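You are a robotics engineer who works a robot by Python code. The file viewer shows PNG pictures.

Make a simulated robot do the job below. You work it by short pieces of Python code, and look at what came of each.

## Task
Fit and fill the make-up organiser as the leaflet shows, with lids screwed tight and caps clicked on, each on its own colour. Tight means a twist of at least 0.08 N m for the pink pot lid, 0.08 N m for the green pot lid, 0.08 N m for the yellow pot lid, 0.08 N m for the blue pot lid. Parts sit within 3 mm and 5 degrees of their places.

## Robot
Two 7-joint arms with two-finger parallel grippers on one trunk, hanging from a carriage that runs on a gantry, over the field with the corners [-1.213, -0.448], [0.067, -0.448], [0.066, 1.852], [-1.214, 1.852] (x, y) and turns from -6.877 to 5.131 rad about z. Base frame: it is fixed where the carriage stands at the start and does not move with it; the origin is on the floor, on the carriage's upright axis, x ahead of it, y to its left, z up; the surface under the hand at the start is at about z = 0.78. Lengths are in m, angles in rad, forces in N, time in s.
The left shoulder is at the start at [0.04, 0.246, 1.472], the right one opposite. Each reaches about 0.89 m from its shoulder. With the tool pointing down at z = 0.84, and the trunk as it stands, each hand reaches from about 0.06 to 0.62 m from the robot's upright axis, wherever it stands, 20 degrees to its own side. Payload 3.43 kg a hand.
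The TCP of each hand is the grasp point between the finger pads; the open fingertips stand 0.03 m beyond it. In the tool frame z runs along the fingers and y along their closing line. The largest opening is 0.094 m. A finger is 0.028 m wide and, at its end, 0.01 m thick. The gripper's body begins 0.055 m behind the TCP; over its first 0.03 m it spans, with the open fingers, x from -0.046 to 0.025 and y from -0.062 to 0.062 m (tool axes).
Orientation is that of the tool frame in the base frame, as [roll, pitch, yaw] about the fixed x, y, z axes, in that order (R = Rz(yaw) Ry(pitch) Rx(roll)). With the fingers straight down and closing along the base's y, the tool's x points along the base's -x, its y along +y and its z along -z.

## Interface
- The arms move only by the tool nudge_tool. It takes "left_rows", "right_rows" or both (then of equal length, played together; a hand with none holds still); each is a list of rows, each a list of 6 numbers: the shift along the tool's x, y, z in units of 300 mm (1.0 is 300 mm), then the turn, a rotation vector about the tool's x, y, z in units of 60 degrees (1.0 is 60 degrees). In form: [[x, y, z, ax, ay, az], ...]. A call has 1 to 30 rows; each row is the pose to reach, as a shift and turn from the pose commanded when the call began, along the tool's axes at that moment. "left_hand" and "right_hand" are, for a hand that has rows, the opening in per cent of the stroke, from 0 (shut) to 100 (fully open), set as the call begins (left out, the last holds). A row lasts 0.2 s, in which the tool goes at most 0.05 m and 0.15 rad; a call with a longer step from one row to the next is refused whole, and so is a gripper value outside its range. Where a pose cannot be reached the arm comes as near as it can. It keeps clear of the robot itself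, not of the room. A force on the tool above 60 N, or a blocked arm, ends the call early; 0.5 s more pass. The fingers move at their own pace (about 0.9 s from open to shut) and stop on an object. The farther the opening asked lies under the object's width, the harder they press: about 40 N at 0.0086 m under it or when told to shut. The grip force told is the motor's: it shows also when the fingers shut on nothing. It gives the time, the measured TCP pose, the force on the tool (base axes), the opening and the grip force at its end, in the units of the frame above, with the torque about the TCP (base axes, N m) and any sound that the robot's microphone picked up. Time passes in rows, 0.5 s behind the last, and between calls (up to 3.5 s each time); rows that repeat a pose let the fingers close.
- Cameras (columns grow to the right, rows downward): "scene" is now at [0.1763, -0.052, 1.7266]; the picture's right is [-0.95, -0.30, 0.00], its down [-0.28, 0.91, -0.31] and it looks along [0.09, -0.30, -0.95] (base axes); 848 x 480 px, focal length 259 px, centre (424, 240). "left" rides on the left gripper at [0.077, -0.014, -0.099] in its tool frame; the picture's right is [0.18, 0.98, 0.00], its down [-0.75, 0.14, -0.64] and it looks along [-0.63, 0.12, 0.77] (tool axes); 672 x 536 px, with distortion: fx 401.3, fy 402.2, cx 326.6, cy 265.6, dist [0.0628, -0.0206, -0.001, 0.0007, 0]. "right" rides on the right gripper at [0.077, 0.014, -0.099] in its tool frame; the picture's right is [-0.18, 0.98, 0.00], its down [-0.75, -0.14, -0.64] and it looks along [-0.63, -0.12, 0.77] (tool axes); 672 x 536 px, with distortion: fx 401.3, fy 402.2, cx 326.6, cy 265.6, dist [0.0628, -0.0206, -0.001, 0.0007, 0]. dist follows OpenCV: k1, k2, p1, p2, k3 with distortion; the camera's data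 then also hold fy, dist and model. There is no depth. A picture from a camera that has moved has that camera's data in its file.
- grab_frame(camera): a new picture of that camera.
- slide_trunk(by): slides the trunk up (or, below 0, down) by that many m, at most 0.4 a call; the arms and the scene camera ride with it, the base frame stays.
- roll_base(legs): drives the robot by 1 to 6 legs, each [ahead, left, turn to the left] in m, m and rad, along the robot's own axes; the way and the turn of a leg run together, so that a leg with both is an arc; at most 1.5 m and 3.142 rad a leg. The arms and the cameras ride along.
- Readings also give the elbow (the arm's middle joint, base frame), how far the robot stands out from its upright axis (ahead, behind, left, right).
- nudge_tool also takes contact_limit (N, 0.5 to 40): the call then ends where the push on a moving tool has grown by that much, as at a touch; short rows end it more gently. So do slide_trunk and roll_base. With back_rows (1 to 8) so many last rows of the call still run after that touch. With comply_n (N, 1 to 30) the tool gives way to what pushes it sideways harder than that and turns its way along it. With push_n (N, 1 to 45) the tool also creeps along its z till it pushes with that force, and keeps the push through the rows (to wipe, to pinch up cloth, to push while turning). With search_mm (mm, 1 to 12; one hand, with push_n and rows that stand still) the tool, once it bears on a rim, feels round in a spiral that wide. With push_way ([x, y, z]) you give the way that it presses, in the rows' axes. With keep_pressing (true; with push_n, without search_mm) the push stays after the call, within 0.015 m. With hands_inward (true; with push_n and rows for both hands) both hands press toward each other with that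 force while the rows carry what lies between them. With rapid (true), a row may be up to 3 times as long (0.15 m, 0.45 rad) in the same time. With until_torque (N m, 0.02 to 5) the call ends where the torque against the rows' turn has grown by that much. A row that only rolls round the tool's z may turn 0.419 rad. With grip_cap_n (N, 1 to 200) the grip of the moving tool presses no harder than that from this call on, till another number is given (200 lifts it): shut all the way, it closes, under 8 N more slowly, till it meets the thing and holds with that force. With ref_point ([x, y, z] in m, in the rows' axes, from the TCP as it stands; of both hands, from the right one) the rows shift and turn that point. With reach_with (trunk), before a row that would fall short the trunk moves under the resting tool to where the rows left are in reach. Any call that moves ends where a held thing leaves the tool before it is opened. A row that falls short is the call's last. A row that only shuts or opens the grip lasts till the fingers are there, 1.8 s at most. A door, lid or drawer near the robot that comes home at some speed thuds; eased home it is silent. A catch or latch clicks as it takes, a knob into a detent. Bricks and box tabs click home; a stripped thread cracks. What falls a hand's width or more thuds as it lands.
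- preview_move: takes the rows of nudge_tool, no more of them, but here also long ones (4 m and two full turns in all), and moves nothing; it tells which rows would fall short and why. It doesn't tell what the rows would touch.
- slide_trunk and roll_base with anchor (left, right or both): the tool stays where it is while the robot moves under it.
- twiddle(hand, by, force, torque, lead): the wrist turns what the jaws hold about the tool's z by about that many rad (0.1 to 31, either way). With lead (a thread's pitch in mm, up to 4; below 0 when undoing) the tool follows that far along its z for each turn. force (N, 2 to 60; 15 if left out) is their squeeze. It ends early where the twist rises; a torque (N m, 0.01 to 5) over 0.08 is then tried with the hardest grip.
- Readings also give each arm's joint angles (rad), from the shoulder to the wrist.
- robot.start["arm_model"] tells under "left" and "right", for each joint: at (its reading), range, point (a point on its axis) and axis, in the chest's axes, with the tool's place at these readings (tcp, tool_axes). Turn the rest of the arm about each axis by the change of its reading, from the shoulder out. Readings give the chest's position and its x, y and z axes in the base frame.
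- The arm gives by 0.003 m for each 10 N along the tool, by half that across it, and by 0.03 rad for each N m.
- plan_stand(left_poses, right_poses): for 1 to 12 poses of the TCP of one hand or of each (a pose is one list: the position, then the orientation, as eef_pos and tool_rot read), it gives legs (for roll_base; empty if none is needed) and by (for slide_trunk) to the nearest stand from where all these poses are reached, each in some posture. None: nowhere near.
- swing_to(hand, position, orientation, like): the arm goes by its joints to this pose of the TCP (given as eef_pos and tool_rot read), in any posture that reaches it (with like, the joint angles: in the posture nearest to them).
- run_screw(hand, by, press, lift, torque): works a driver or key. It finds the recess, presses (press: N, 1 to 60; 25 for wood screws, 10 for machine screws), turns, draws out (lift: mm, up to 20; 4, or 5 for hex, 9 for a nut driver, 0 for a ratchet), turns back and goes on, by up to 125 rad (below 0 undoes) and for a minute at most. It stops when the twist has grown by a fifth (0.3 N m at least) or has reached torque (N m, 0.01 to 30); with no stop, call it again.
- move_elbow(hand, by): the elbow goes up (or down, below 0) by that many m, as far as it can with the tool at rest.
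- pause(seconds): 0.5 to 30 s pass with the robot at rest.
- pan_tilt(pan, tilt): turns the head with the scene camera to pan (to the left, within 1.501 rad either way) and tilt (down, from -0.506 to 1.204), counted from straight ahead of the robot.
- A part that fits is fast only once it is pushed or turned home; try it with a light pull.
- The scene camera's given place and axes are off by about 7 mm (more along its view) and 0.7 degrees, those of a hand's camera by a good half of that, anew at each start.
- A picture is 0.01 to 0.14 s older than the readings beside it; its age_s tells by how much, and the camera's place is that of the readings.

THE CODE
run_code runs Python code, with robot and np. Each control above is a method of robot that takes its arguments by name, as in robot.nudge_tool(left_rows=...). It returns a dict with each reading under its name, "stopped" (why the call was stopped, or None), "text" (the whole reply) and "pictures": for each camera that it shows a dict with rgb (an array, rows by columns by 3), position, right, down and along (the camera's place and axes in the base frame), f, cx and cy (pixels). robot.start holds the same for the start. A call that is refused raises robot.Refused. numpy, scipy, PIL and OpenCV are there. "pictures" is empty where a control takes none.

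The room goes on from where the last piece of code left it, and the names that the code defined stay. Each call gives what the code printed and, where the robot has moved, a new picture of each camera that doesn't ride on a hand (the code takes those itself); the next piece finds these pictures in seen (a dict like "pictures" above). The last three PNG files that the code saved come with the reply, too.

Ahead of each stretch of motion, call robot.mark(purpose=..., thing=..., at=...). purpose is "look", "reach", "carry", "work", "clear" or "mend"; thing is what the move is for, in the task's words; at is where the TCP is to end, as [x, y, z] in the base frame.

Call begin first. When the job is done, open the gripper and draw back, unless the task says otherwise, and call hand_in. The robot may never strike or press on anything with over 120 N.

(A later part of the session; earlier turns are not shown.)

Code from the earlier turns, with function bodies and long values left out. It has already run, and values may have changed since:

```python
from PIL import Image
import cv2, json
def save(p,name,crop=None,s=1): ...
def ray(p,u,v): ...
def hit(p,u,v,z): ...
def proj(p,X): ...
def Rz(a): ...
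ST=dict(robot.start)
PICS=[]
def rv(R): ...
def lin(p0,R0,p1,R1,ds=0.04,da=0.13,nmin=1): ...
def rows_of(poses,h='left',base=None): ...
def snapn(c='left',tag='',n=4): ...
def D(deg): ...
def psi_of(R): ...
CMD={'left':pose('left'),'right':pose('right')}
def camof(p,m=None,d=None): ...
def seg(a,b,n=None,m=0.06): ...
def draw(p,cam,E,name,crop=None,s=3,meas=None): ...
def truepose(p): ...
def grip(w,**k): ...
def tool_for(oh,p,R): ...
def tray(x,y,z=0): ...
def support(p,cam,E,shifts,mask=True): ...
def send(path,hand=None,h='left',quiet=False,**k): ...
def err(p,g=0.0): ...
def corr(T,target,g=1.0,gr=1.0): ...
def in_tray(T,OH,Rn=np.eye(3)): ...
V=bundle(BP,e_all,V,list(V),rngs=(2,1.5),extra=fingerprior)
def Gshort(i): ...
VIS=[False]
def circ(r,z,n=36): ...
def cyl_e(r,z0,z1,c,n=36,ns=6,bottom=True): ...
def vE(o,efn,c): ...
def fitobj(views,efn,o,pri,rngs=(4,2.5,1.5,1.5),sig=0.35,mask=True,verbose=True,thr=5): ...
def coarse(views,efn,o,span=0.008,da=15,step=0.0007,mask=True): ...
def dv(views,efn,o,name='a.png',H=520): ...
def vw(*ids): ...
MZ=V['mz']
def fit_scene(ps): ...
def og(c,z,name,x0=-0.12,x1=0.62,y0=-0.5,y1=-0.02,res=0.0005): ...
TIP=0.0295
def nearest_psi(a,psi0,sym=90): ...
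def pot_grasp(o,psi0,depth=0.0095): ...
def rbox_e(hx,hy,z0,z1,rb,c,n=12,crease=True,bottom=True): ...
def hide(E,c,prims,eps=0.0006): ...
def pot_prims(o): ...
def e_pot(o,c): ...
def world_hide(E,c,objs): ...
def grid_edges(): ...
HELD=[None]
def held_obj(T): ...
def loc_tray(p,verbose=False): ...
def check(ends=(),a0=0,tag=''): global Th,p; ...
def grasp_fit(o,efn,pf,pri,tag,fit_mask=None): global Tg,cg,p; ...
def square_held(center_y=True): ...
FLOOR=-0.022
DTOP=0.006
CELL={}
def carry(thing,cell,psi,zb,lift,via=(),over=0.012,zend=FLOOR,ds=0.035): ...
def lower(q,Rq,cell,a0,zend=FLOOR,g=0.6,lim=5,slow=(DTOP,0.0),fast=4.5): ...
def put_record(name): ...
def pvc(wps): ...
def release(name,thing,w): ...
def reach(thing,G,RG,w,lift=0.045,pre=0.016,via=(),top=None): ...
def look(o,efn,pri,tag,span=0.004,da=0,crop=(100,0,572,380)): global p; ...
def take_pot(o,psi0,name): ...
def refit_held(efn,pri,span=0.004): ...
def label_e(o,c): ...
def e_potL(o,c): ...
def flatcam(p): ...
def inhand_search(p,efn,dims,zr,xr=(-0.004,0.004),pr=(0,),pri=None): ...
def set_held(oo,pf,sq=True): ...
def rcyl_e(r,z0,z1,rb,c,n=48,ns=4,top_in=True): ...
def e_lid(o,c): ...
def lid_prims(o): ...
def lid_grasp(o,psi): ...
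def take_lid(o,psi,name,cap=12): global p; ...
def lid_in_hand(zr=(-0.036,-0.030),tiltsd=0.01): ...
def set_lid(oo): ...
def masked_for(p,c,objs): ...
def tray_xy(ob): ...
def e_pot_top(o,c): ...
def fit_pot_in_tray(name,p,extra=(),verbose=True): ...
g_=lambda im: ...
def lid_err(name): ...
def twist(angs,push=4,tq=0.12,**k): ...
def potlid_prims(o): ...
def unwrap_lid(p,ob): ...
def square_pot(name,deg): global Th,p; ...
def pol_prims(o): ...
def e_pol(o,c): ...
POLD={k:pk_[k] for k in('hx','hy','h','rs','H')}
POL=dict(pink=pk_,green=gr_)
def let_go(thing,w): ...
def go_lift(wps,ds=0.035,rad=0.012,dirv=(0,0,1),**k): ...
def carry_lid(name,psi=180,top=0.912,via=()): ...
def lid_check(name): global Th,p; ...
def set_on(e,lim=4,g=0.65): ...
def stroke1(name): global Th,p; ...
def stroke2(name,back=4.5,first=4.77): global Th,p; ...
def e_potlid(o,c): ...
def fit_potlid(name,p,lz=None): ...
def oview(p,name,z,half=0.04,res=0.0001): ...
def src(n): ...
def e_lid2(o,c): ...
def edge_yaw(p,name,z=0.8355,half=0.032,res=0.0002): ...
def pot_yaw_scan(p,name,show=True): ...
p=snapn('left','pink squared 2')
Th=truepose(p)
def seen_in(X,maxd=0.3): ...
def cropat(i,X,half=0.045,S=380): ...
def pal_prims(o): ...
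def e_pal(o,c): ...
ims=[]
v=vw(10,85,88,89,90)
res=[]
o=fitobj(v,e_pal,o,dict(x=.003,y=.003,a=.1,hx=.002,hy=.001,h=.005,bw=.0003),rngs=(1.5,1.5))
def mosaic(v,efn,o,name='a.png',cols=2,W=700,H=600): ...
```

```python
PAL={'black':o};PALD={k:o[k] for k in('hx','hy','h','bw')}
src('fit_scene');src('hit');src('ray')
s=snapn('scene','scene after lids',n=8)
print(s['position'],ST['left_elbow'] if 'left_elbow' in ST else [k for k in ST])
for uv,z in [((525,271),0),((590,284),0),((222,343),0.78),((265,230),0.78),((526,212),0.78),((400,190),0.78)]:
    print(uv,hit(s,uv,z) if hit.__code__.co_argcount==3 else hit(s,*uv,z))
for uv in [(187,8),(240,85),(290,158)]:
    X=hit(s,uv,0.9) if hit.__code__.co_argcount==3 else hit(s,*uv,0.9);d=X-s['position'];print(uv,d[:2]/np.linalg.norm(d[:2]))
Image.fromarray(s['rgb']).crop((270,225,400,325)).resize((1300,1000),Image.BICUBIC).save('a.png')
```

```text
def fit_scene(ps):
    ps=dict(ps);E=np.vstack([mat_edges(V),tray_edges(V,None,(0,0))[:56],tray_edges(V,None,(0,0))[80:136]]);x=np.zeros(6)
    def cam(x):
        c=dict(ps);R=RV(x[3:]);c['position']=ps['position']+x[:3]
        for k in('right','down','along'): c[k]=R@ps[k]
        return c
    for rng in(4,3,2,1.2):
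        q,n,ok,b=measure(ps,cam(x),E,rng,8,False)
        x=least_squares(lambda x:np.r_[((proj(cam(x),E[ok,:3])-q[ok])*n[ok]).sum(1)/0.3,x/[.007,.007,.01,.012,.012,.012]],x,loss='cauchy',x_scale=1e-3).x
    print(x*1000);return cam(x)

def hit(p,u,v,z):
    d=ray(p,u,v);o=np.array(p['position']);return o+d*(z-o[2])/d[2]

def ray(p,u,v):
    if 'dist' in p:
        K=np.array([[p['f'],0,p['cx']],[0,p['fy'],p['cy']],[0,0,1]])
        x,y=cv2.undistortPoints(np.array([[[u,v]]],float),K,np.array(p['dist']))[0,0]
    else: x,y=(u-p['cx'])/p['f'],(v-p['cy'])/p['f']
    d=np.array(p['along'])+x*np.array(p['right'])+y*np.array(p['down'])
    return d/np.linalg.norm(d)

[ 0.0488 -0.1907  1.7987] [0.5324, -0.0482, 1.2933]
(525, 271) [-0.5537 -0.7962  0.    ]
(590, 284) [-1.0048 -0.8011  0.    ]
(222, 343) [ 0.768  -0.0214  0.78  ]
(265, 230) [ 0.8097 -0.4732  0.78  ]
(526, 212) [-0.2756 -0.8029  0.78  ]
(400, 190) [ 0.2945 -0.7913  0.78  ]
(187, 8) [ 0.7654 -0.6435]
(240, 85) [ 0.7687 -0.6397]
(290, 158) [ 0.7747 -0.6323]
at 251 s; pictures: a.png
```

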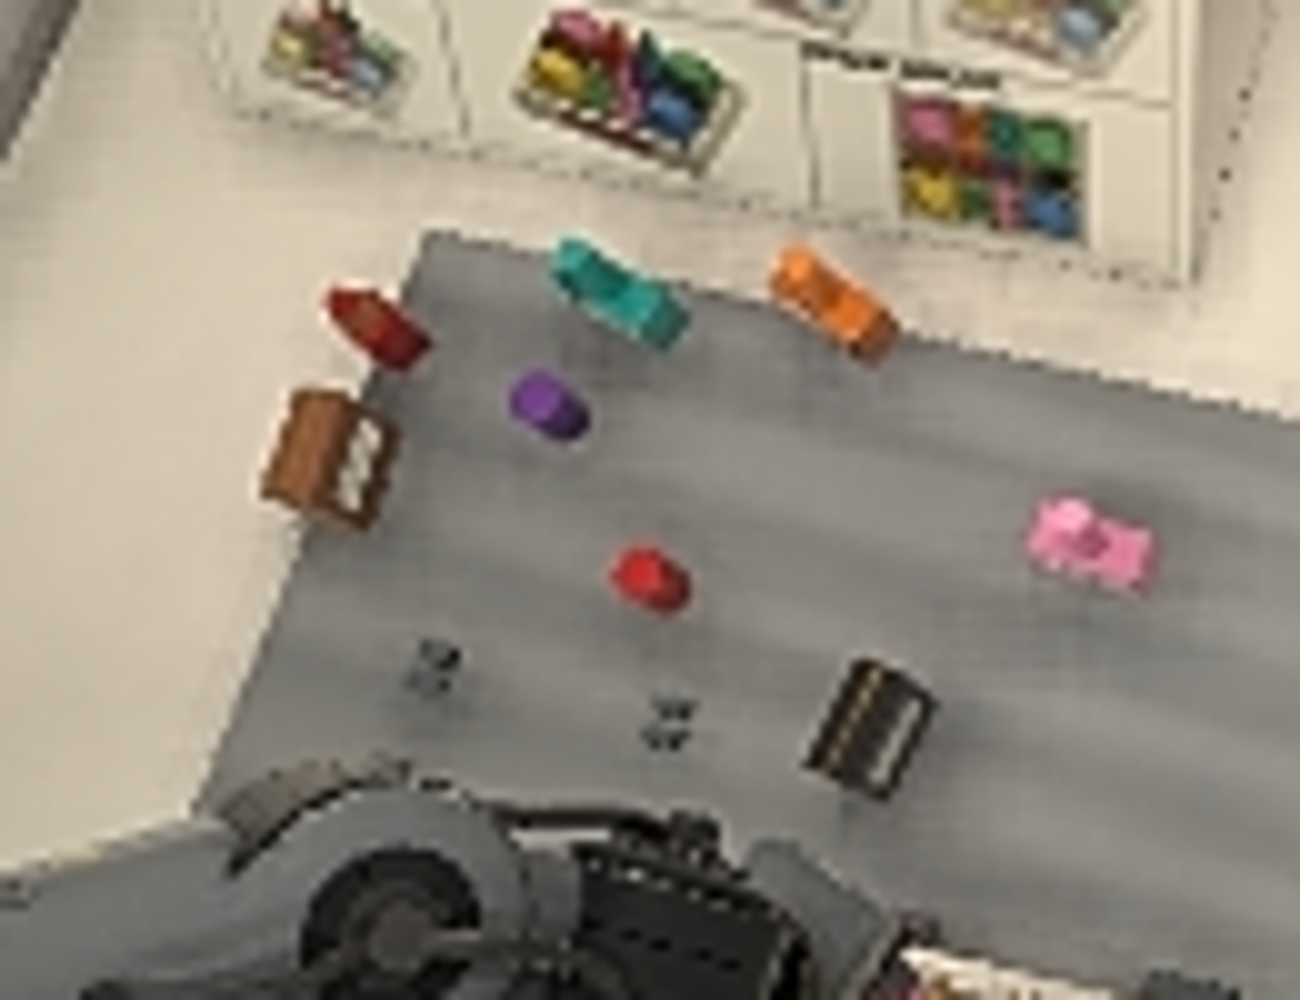

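```python
S4=fit_scene(s);sv=[(s,S4)]
def e_palS(o,c): return rbox_e(o['hx'],o['hy'],0,o['h'],0.0012,c,n=10,crease=False)
pri=dict(x=.004,y=.004,a=.15)
t_=fitobj(sv,e_palS,PAL['black'],pri,rngs=(1.5,1.2),mask=False)
ob_=dict(PALD,x=0.565,y=-0.335,z=MZ,a=np.radians(85))
ob_=coarse(sv,e_palS,ob_,0.012,20,mask=False);ob_=fitobj(sv,e_palS,ob_,pri,rngs=(1.5,1.2),mask=False);PAL['brown']=ob_
for nm,xy,a in(('teal',(0.48,-0.422),-20),('orange',(0.397,-0.437),-28),('pink',(0.2656,-0.3641),-5)):
    q_=dict(POLD,x=xy[0],y=xy[1],z=MZ,a=np.radians(a));q_=coarse(sv,e_pol,q_,0.010,15,mask=False);print(nm,end=' ');q_=fitobj(sv,e_pol,q_,pri,rngs=(1.5,1.2),mask=False)
    if nm!='pink': POL[nm]=q_
E=np.vstack([vE(ob_,e_palS,S4),vE(t_,e_palS,S4),vE(POL['teal'],e_pol,S4),vE(POL['orange'],e_pol,S4)]);E=E[~np.isnan(E).any(1)]
draw(s,S4,E,'a.png',(285,235,395,315),12);
```

```text
[-2.1506  1.461  -8.6367 -0.4275 -2.3265  3.8854]
60 pts med px 0.11 in 1.00 x=325.13(0.59) y=-278.80(0.40) a=78.93deg(2.34)
60 pts med px 0.30 in 0.77 x=561.77(0.78) y=-331.33(0.55) a=95.57deg(3.43)
teal 111 pts med px 0.18 in 0.95 x=479.02(0.53) y=-420.70(0.39) a=-17.34deg(1.31)
orange 113 pts med px 0.23 in 0.90 x=394.38(0.49) y=-435.91(0.42) a=-25.93deg(1.54)
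pink 114 pts med px 0.15 in 0.83 x=265.26(0.40) y=-364.25(0.43) a=-8.83deg(1.42)
at 251 s; pictures: a.png
```

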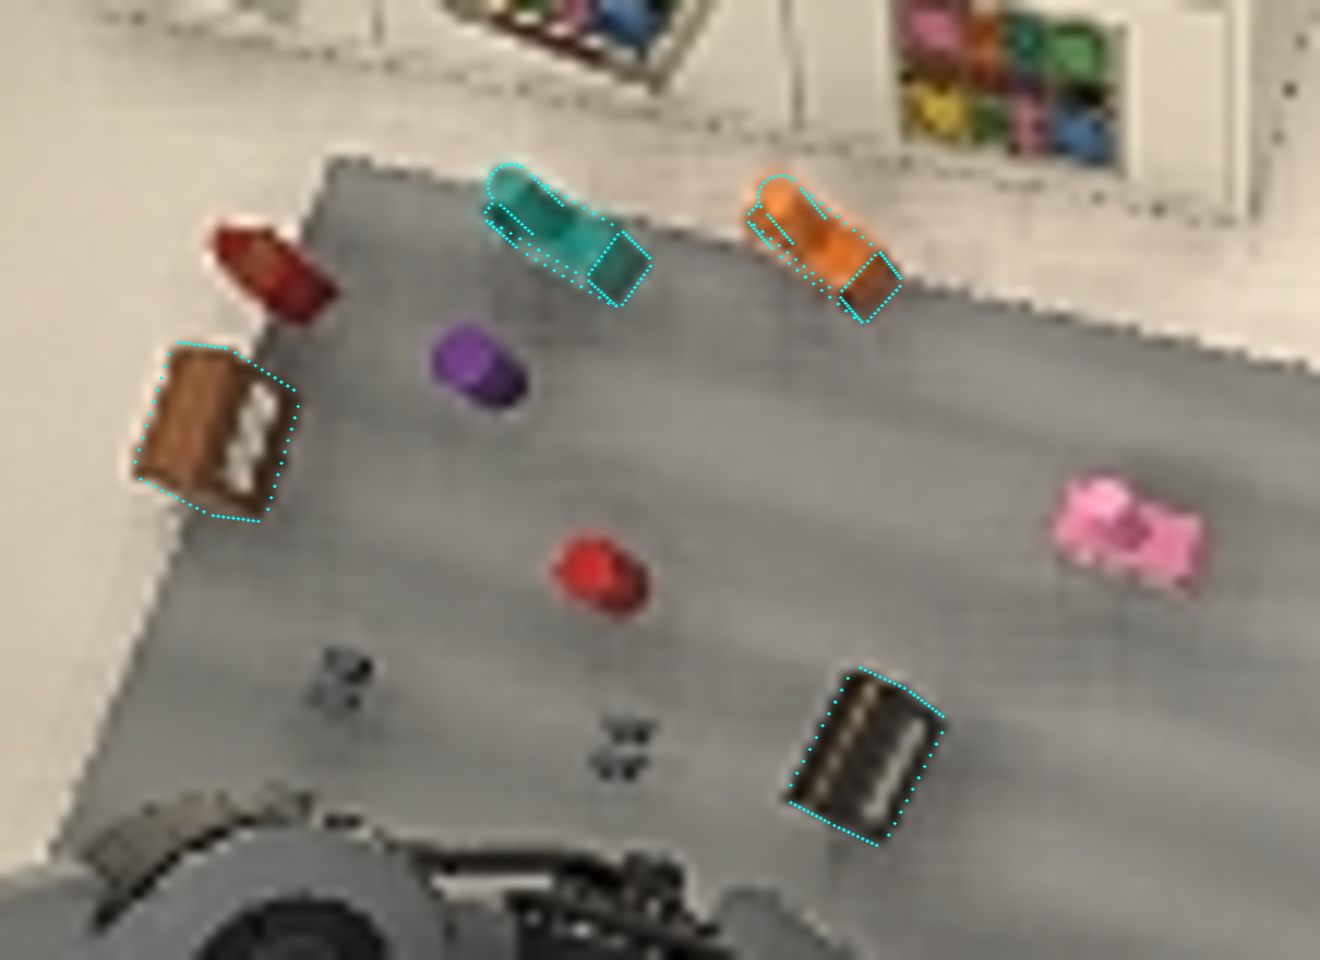

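```python
PGZ=0.042
def pal_grasp(o,psi0):
    psi=nearest_psi(o['a']+np.pi/2,psi0,180);return np.array([o['x'],o['y'],o['z']+PGZ+TIP]),D(psi)
o=PAL['black'];G,RG=pal_grasp(o,-15);print(G,psi_of(RG))
let_go('pink pot lid',0.054)
reach('black palette',G,RG,0.056,pre=0.022,top=0.905)
o=look(o,e_pal,dict(x=.002,y=.002,a=.03,z=.0007),'at black palette',span=0.003)
```

```text
[ 0.3259 -0.2787  0.8585] -10.561690389374576
t 253.5 p [ 0.3251 -0.2793  0.8815] psi -10.31 F [0.2, -0.3, 0.3] M [0.03, -0.02, 0.02] w 0.0563 gf 0.0 q [-0.058, 0.766, -0.667, 1.569, -0.826, -0.796, -0.106]
   meas-cmd mm [-0.84 -0.63  0.95] mrad [5.  7.2 4.3] chest z 1.5408
true [ 0.3258 -0.2794  0.8816] psi -10.35 | true-cmd mm [-0.19 -0.77  1.06] mrad [4.3 6.4 3.6]
106 pts med px 0.22 in 0.82 x=323.53(0.15) y=-277.96(0.05) a=79.53deg(0.24) z=786.27(0.25)
at 254 s; pictures: scene, a.png
```

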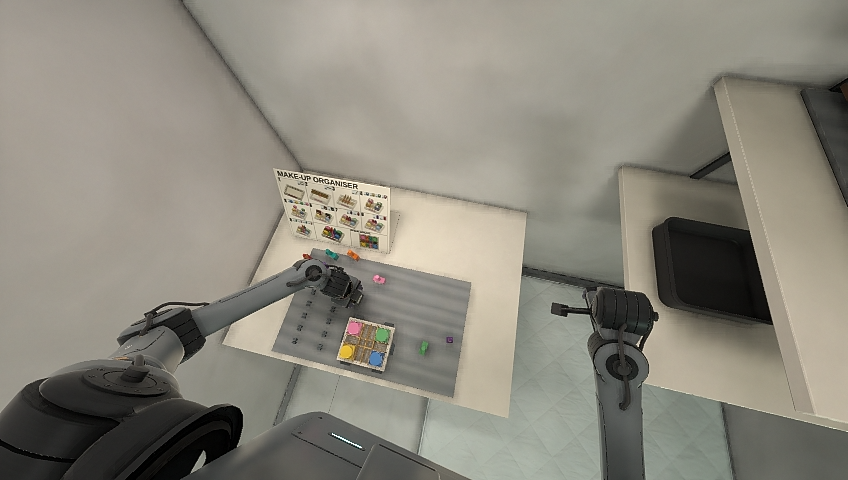

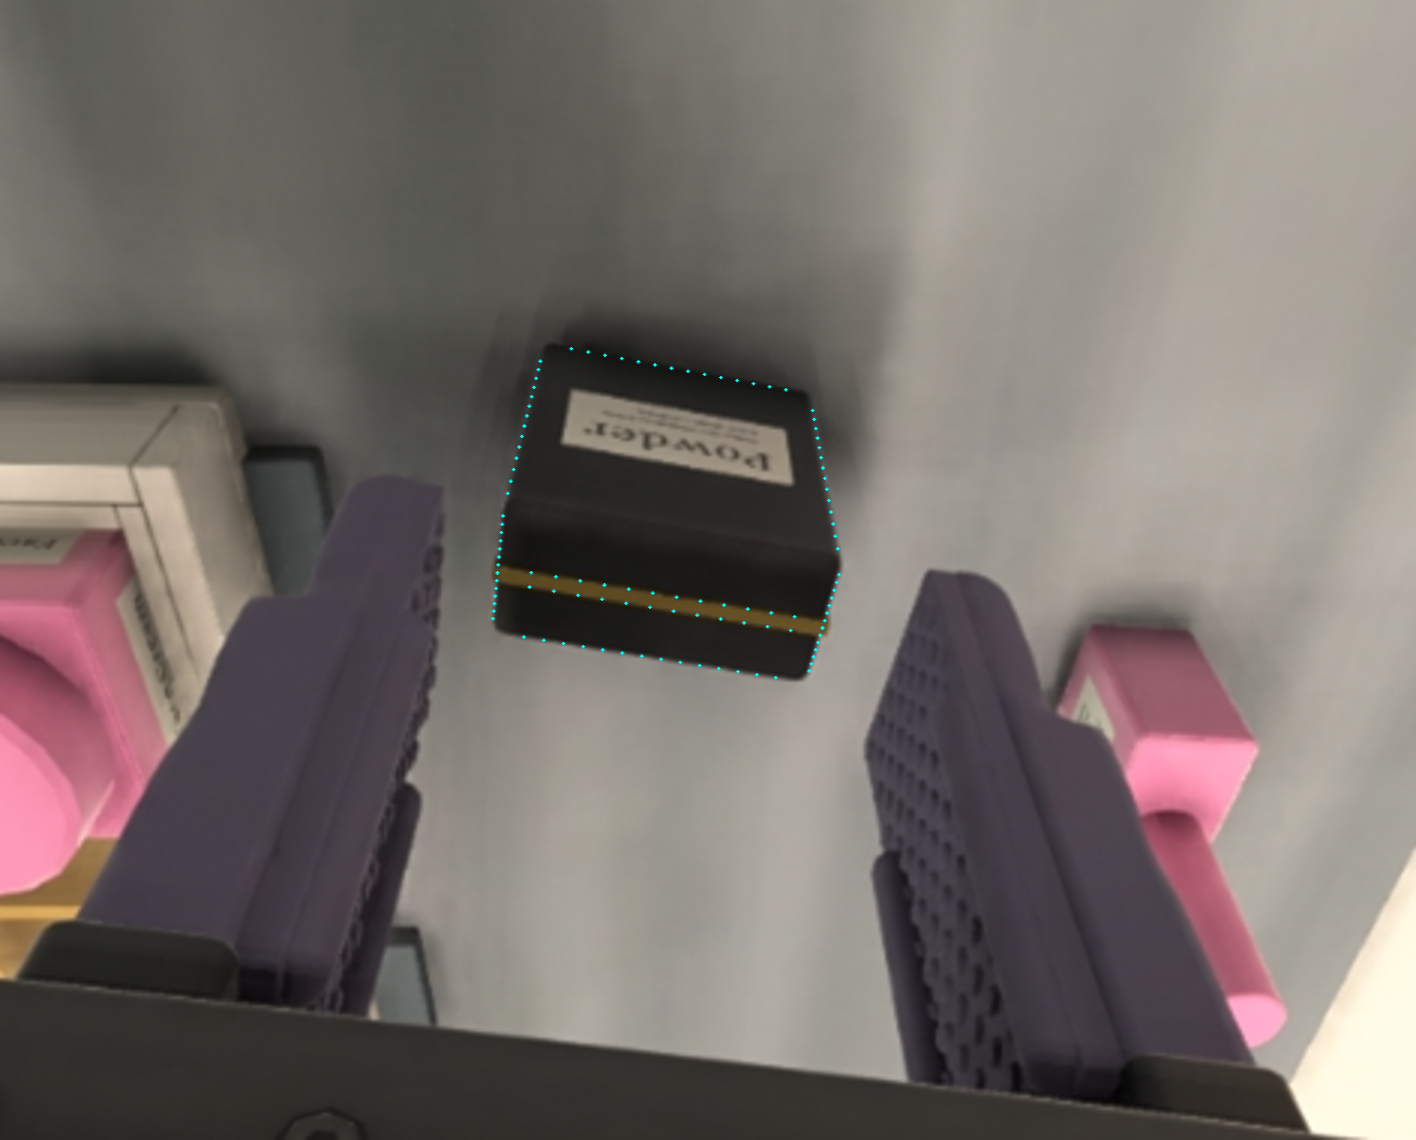

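```python
def pal_in_hand(zr=(-0.074,-0.069),tiltsd=0.01):
    oo,c=inhand_search(p,e_pal,dict(PALD,a0=np.pi/2),zr,pri=dict(x=.002,y=.001,z=.002,ry=tiltsd,a=.01,rx=.005))
    draw(p,c,vE(oo,e_pal,c),'b.png',(220,90,440,330),4);return oo
def take(G,RG,cap=12,tag=''):
    global p
    send(lin(*CMD['left'],*corr(truepose(p),(G,RG),0.7,0.5),ds=0.012),quiet=True)
    grip(0,grip_cap_n=cap);p=snapn('left','holding '+tag);p['d']=np.zeros(6)
G,RG=pal_grasp(o,-15);take(G,RG,tag='black palette')
oo=pal_in_hand();set_held(oo,pal_prims);print(HELD[0][2])
```

```text
t 256.0 p [ 0.324  -0.2753  0.8571] psi -10.49 F [-0.1, 0.1, 0.4] M [-0.02, -0.01, 0.01] w 0.0436 gf 8.4 q [-0.044, 0.733, -0.71, 1.487, -0.73, -0.773, -0.185]
   meas-cmd mm [-0.34  2.52  0.12] mrad [-2.1  4.2  1.5] chest z 1.5408
68 pts med px 0.14 in 0.99 x=0.35(0.18) y=0.45(0.14) z=-70.02(0.42) ry=-4.61(3.25) a=89.97deg(0.25) rx=1.74(4.30)
(array([ 0.0004, -0.0002,  0.07  ]), array([[ 0.    , -1.    , -0.0046],
       [-1.    , -0.    ,  0.    ],
       [-0.    ,  0.0046, -1.    ]]))
at 256 s; pictures: scene, b.png
```

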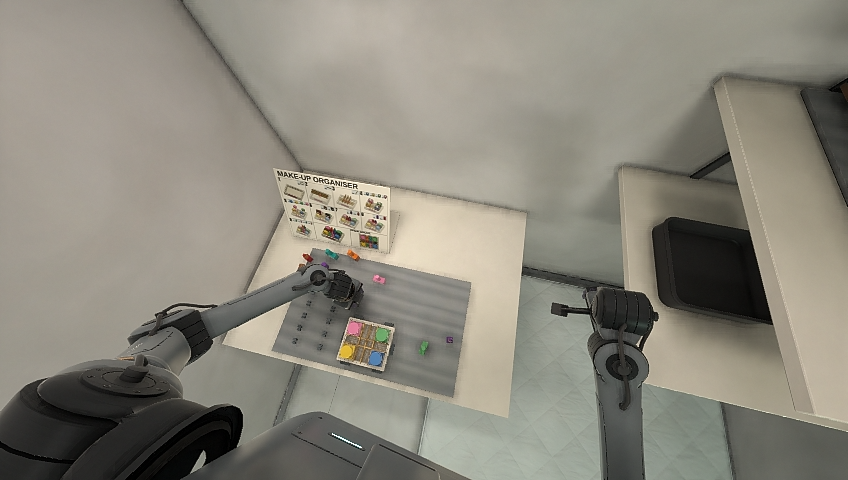

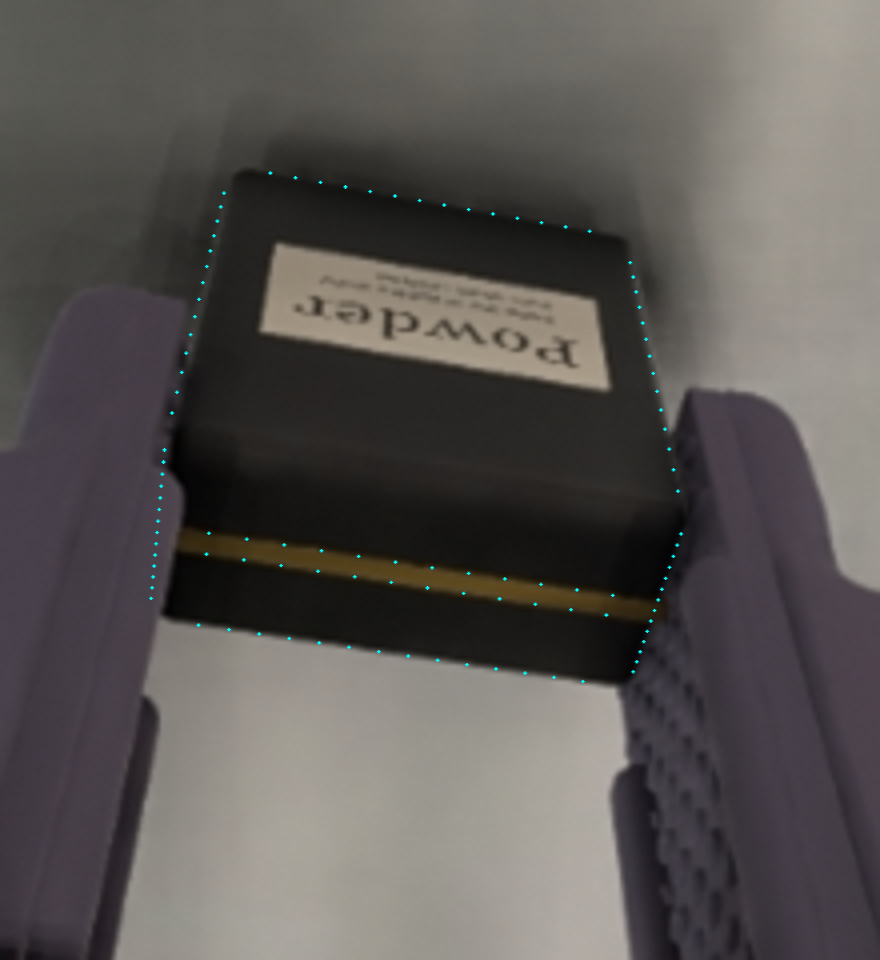

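```python
def carry2(thing,cell,psi,zb,clear,via=(),zend=FLOOR,ds=0.035,do=True):
    """clear: height (base z) at which the held thing's bottom travels"""
    OH=HELD[0][2];a0=np.radians(psi-np.round(psi_of(OH[1].T)/90)*90) if HELD[0][0].get('square',True) else np.radians(psi-psi_of(OH[1].T))
    Ht,HR=tool_for(OH,tray(cell[0],cell[1],zb),Rz(V['tyaw']+a0));c,Rc=CMD['left']
    top=clear+OH[0][2]
    w=[(np.r_[c[:2],top],Rc)]+[(np.r_[x[0][:2],top],x[1]) for x in via]+[(np.r_[Ht[:2],top],HR),(Ht,HR)]
    t=robot.preview_move(left_rows=rows_of(w+[(Ht+[0,0,zend-zb],HR)],'left',CMD['left']))['text'];print(t,'top',top)
    assert t.startswith('every')
    if do:
        robot.mark(purpose='carry',thing=thing,at=(Ht+[0,0,zend-zb]).tolist());go_lift(w,ds=ds)
    return a0
def hover_check(inhand,pf,a0,tag,efn=None):
    global p,Th,oo
    p=snapn('left',tag);p['d']=np.zeros(6);oo=inhand();set_held(oo,pf)
    loc_tray(p);err(p);Th=truepose(p);q,Rq=in_tray(Th,HELD[0][2])
    print('obj in tray mm',(q*1000).round(2),'mrad',(rv(Rq@Rz(-a0))*1000).round(1),' n',len(p['meas']),'d',(p['d']*1000).round(1))
    E=p['E'];draw(p,camof(p),E[~np.isnan(E).any(1)],'a.png',(0,0,672,380),2,p['meas'])
    return q,Rq
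print(CELL)
CELL['black']=(-0.0510,0.0);CELL['brown']=(0.0511,0.0)
a0=carry2('black palette',CELL['black'],-90,DTOP+0.008,0.868)
q,Rq=hover_check(pal_in_hand,pal_prims,a0,'black hover')
```

```text
{'yellow': (0.051199999999999996, 0.0379), 'blue': (-0.0509, 0.0379), 'pink': (0.051199999999999996, -0.0382), 'green': (-0.0509, -0.0382)}
every row is in reach top 0.9380177131534704
t 259.9 p [ 0.1934 -0.1379  0.9015] psi -89.67 F [0.2, -0.8, 0.0] M [0.03, -0.02, -0.01] w 0.0434 gf 8.6 q [0.099, 0.735, -1.293, 1.831, -0.613, -1.054, -1.096]
   meas-cmd mm [-1.7  -1.24 -0.  ] mrad [2.4 3.6 4.3] chest z 1.5408
69 pts med px 0.11 in 0.91 x=-0.14(0.17) y=0.03(0.13) z=-70.74(0.40) ry=-6.93(3.21) a=89.93deg(0.25) rx=0.90(4.13)
true [ 0.1948 -0.1391  0.9023] psi -89.69 | true-cmd mm [-0.33 -2.48  0.81] mrad [1.  2.1 3.9]
obj in tray mm [-51.7   -1.91  14.09] mrad [-1.3  2.1  3.9]  n 109 d [ 1.  -1.4  0.4 -0.4 -0.4 -0.5]
at 260 s; pictures: scene, b.png, a.png
```

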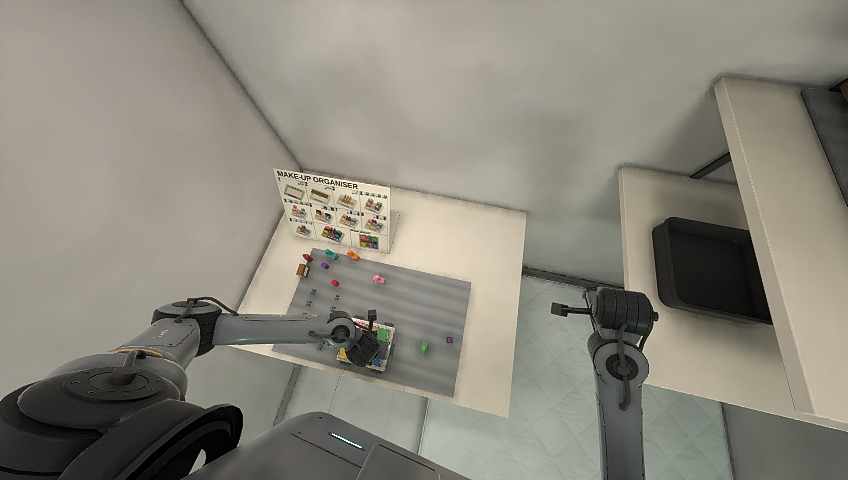

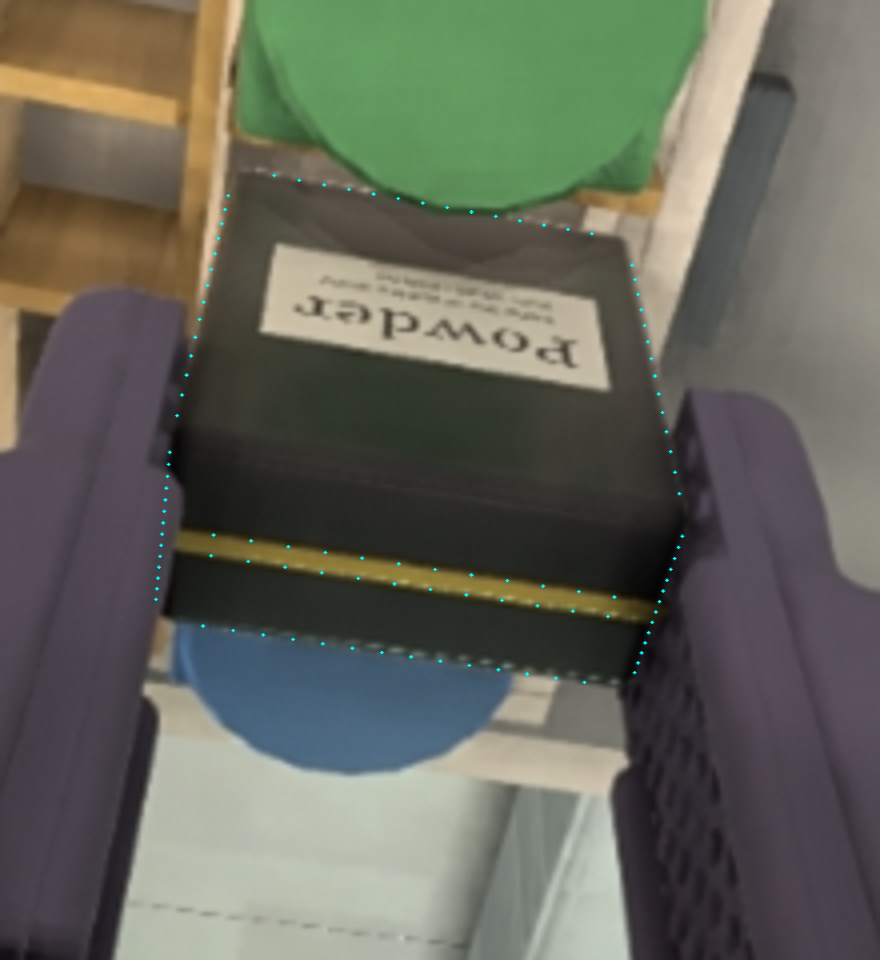

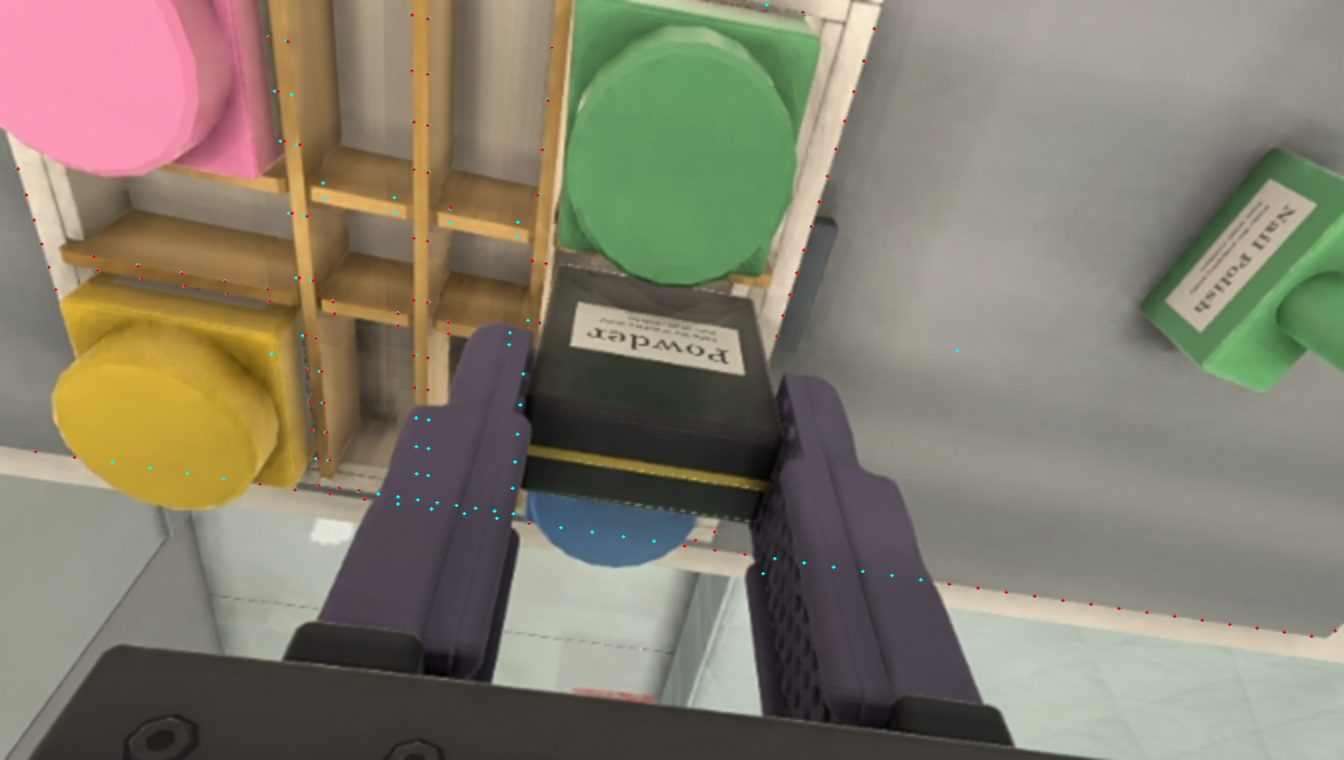

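```python
r=lower(q,Rq,CELL['black'],a0,g=0.7,lim=4,slow=(DTOP,))
p=snapn('left','black in');loc_tray(p);err(p);Th=truepose(p);q,Rq=in_tray(Th,HELD[0][2]);print((q*1000).round(2),(rv(Rq@Rz(-a0))*1000).round(1));save(p,'a.png',(0,0,672,380),2)
```

```text
t 263.5 p [ 0.1954 -0.1357  0.8657] psi -89.67 F [-0.5, 0.2, 0.2] M [0.01, 0.02, 0.0] w 0.0434 gf 8.6 q [0.126, 0.695, -1.374, 1.702, -0.475, -0.983, -1.185]
   >> ["stopped in row 16 (left hand): the force on the tool changed by as much as was asked; the commanded pose now lies on the row's line, as far along as the tool got"]
   meas-cmd mm [-0.18 -0.38 -0.04] mrad [2.4 3.6 5.9] chest z 1.5408
true [ 0.1957 -0.1375  0.8659] psi -89.62 | true-cmd mm [ 0.11 -2.16  0.19] mrad [1.6 1.4 6.6]
[-50.72  -0.21 -22.28] [-0.7  1.4  5.1]
at 264 s; pictures: scene, a.png
```

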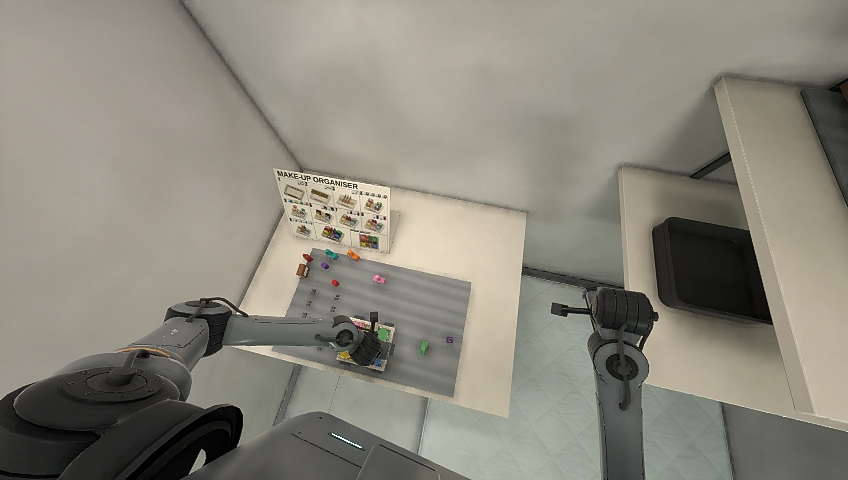

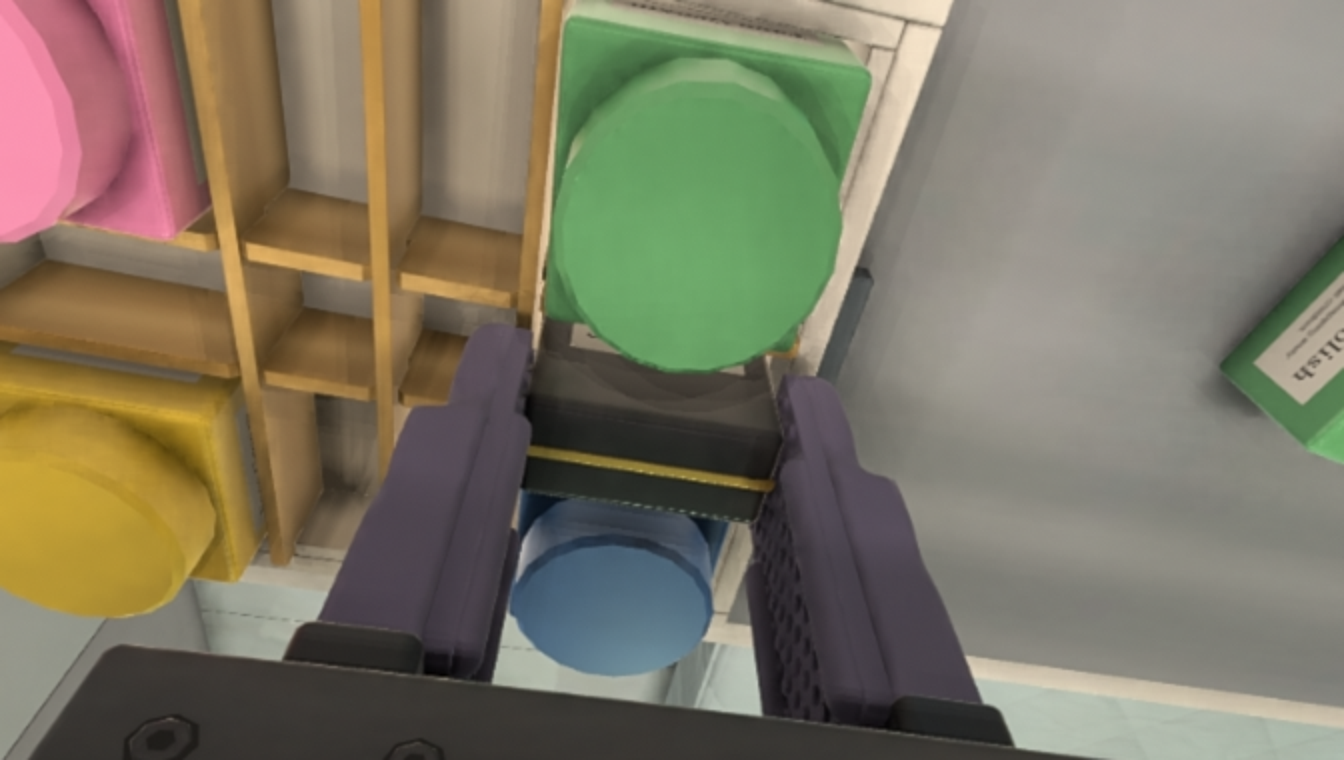

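```python
o=PAL['brown'];G,RG=pal_grasp(o,-15);print(G,psi_of(RG));c,Rc=CMD['left']
t=robot.preview_move(left_rows=rows_of([(np.r_[c[:2],0.91],Rc),(np.r_[G[:2],0.91],RG),(G,RG)],'left',CMD['left']))['text'];print(t)
if t.startswith('every'):
    release('black','black palette',0.054)
    reach('brown palette',G,RG,0.054,pre=0.026,top=0.912)
    o=look(o,e_pal,dict(x=.002,y=.002,a=.05,z=.0007),'at brown palette',span=0.005,da=7.5)
```

```text
[ 0.5618 -0.3313  0.8585] 5.568313813891166
every row is in reach
t 267.8 p [ 0.5603 -0.3309  0.883 ] psi 5.90 F [0.2, -0.7, -1.1] M [-0.04, 0.0, -0.02] w 0.0536 gf 0.1 q [0.086, 1.016, -0.724, 1.127, -0.796, -0.264, -0.079]
   meas-cmd mm [-1.47  0.43 -1.55] mrad [-1.4 -2.1  5.8] chest z 1.5408
true [ 0.5613 -0.3311  0.8826] psi 5.89 | true-cmd mm [-0.44  0.25 -1.99] mrad [-1.9 -0.9  5.6]
107 pts med px 0.31 in 0.76 x=561.12(0.15) y=-331.48(0.06) a=93.94deg(0.25) z=787.32(0.27)
at 268 s; pictures: scene, a.png
```

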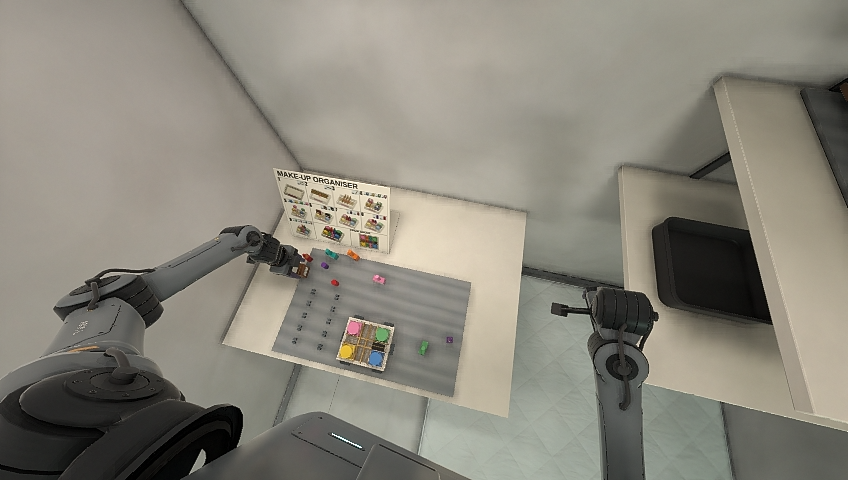

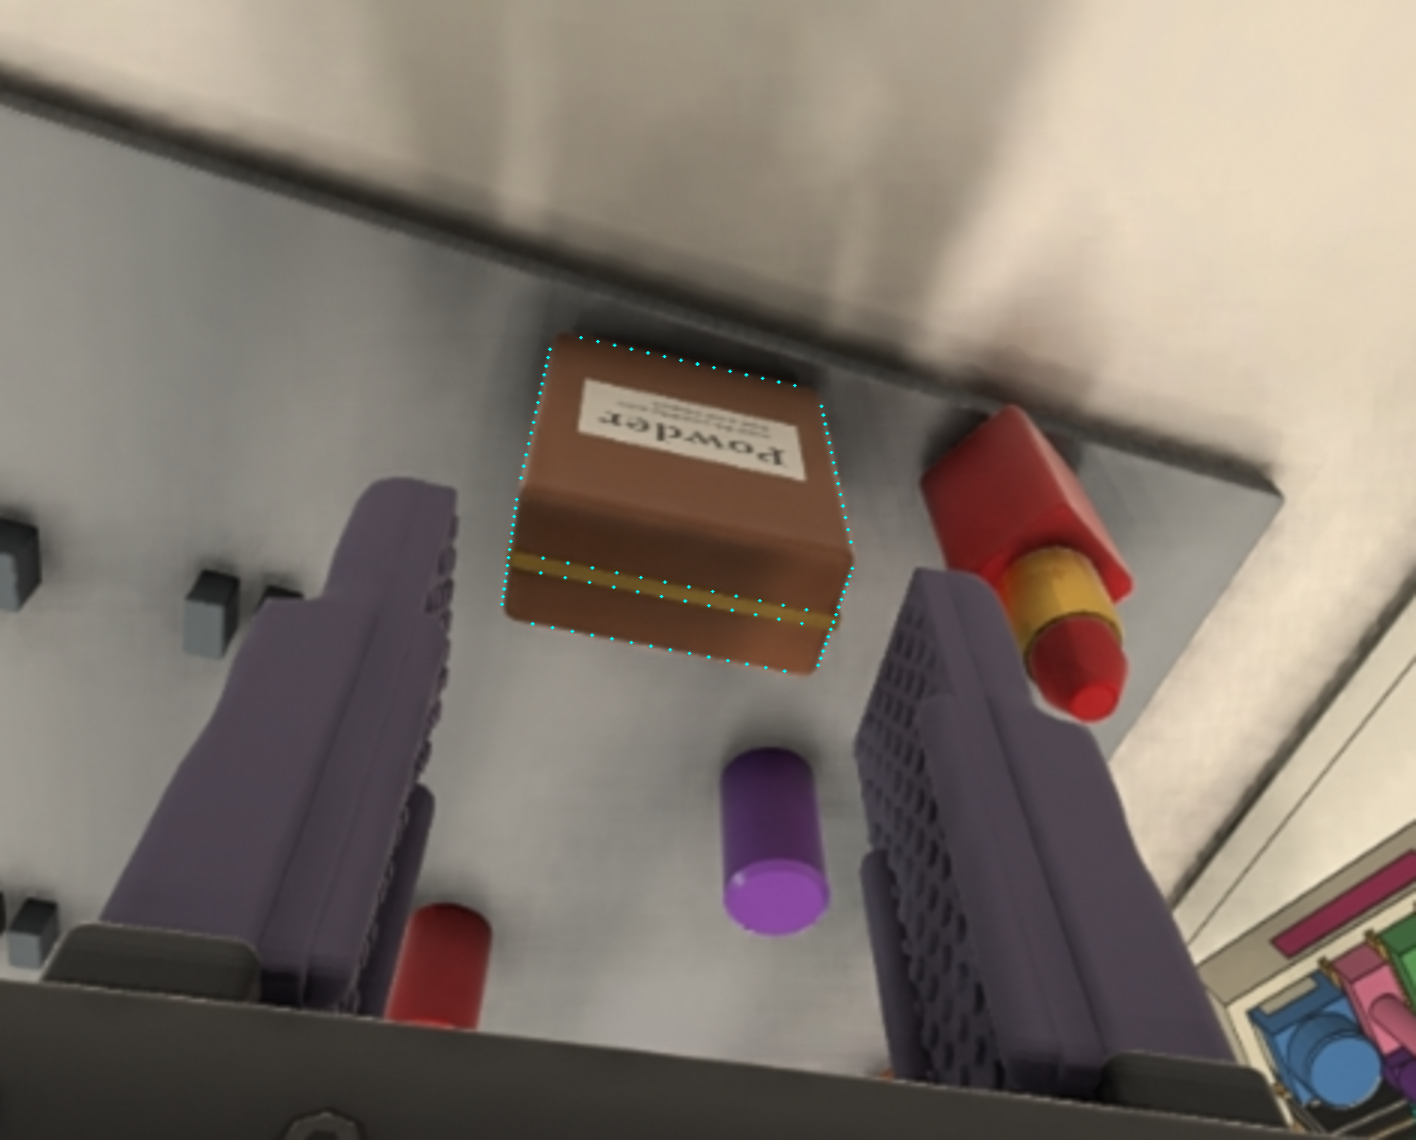

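```python
PAL['brown']=o;pBr=p;iBr=len(PICS)-1
print(seen_in([-0.038,-0.211,0.81],0.3))
ids=[i for i,d in seen_in([-0.038,-0.211,0.81],0.26)]
ims=[cropat(i,[-0.038,-0.211,0.815],0.04,450) for i in ids[:7]]+[cropat(iBr,[0.567,-0.387,0.815],0.04,450)]
while len(ims)%4: ims.append(ims[0]*0)
Image.fromarray(np.vstack([np.hstack(ims[i:i+4]) for i in range(0,len(ims),4)])).save('a.png')
```

```text
[(67, 0.136), (68, 0.117)]
at 268 s; pictures: a.png
```

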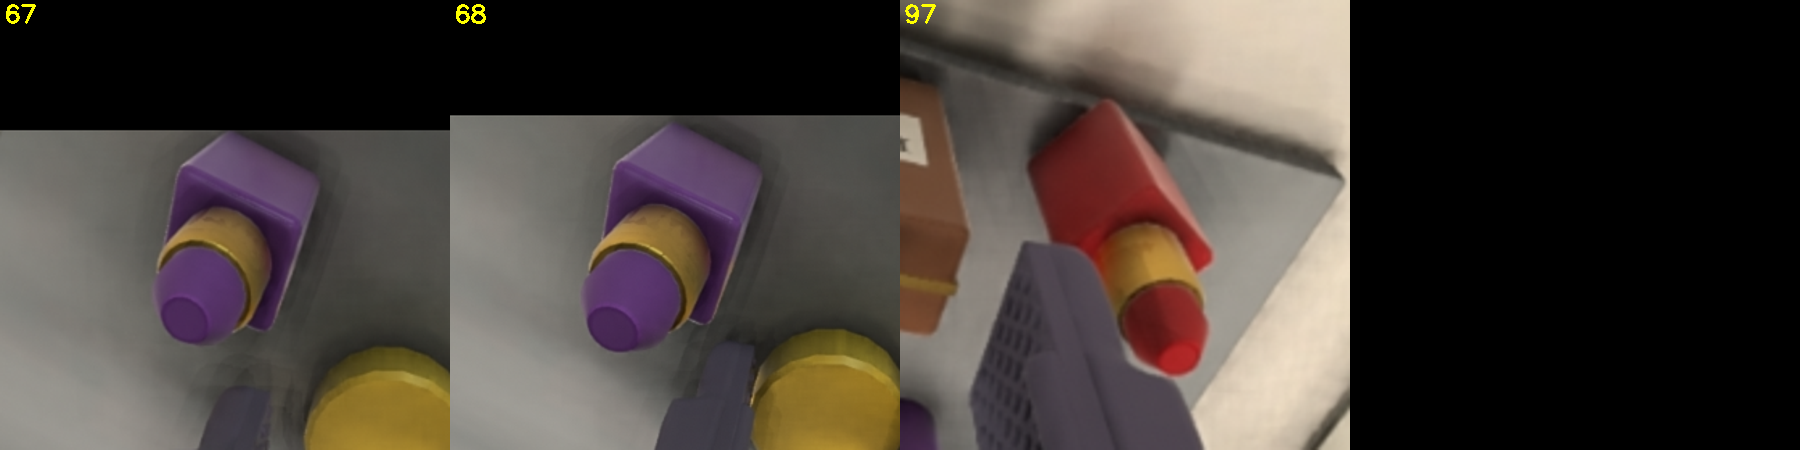

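```python
c=camof(pBr)
A=hit(c,437.0,135.2,MZ+.0005);B=hit(c,406.5,160.0,MZ+.0005);print(A,B,np.linalg.norm(A-B))
d=(B-A)/np.linalg.norm(B-A);n=np.array([-d[1],d[0],0]);n*=np.sign(n@((A+B)/2-c['position']));ctr=(A+B)/2+n*0.0097;print(ctr,np.degrees(np.arctan2(d[1],d[0])))
def zon(c,uv,xy):
    r=ray(c,*uv);t=(np.array(xy)-c['position'][:2])@r[:2]/(r[:2]@r[:2]);X=c['position']+t*r;return X[2]-MZ,np.linalg.norm(X[:2]-xy)
print('tip',zon(c,(464.4,233.0),ctr[:2]),'base top',zon(c,(477,195),(A+n*0.0192)[:2]))
def lip_prims(o): return [('b',o['hs'],o['hs'],0,o['hb']),('c',o['rc'],o['hb']-.002,o['hc']),('c',o['rb'],o['hc']-.002,o['H']-.008),('c',o['rt']+.001,o['H']-.009,o['H']-.001)]
def e_lip(o,c):
    B=rbox_e(o['hs'],o['hs'],0,o['hb'],0.001,c,n=10,crease=False)
    C=cyl_e(o['rc'],o['hb'],o['hc'],c,n=32,ns=6,bottom=True)
    T=circ(o['rt'],o['H'],20)
    return np.vstack([hide(np.vstack([B,C]),c,lip_prims(o),0.0003),T])
LIPD=dict(hs=0.0097,hb=0.036,rc=0.0075,hc=0.050,rb=0.0065,rt=0.003,H=0.066)
orl=dict(LIPD,x=ctr[0],y=ctr[1],z=MZ,a=np.arctan2(d[1],d[0]))
mosaic([(pBr,c)],e_lip,orl,cols=1,W=900,H=1000)
```

```text
[ 0.578  -0.3838  0.7875] [ 0.5621 -0.3748  0.7875] 0.018354417225038833
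[ 0.5653 -0.3877  0.7875] 150.47928872576253
tip (np.float64(0.06403650475247791), np.float64(0.00011096828230510738)) base top (np.float64(0.03425632766170794), np.float64(3.881756585933327e-05))
at 268 s; pictures: a.png
```

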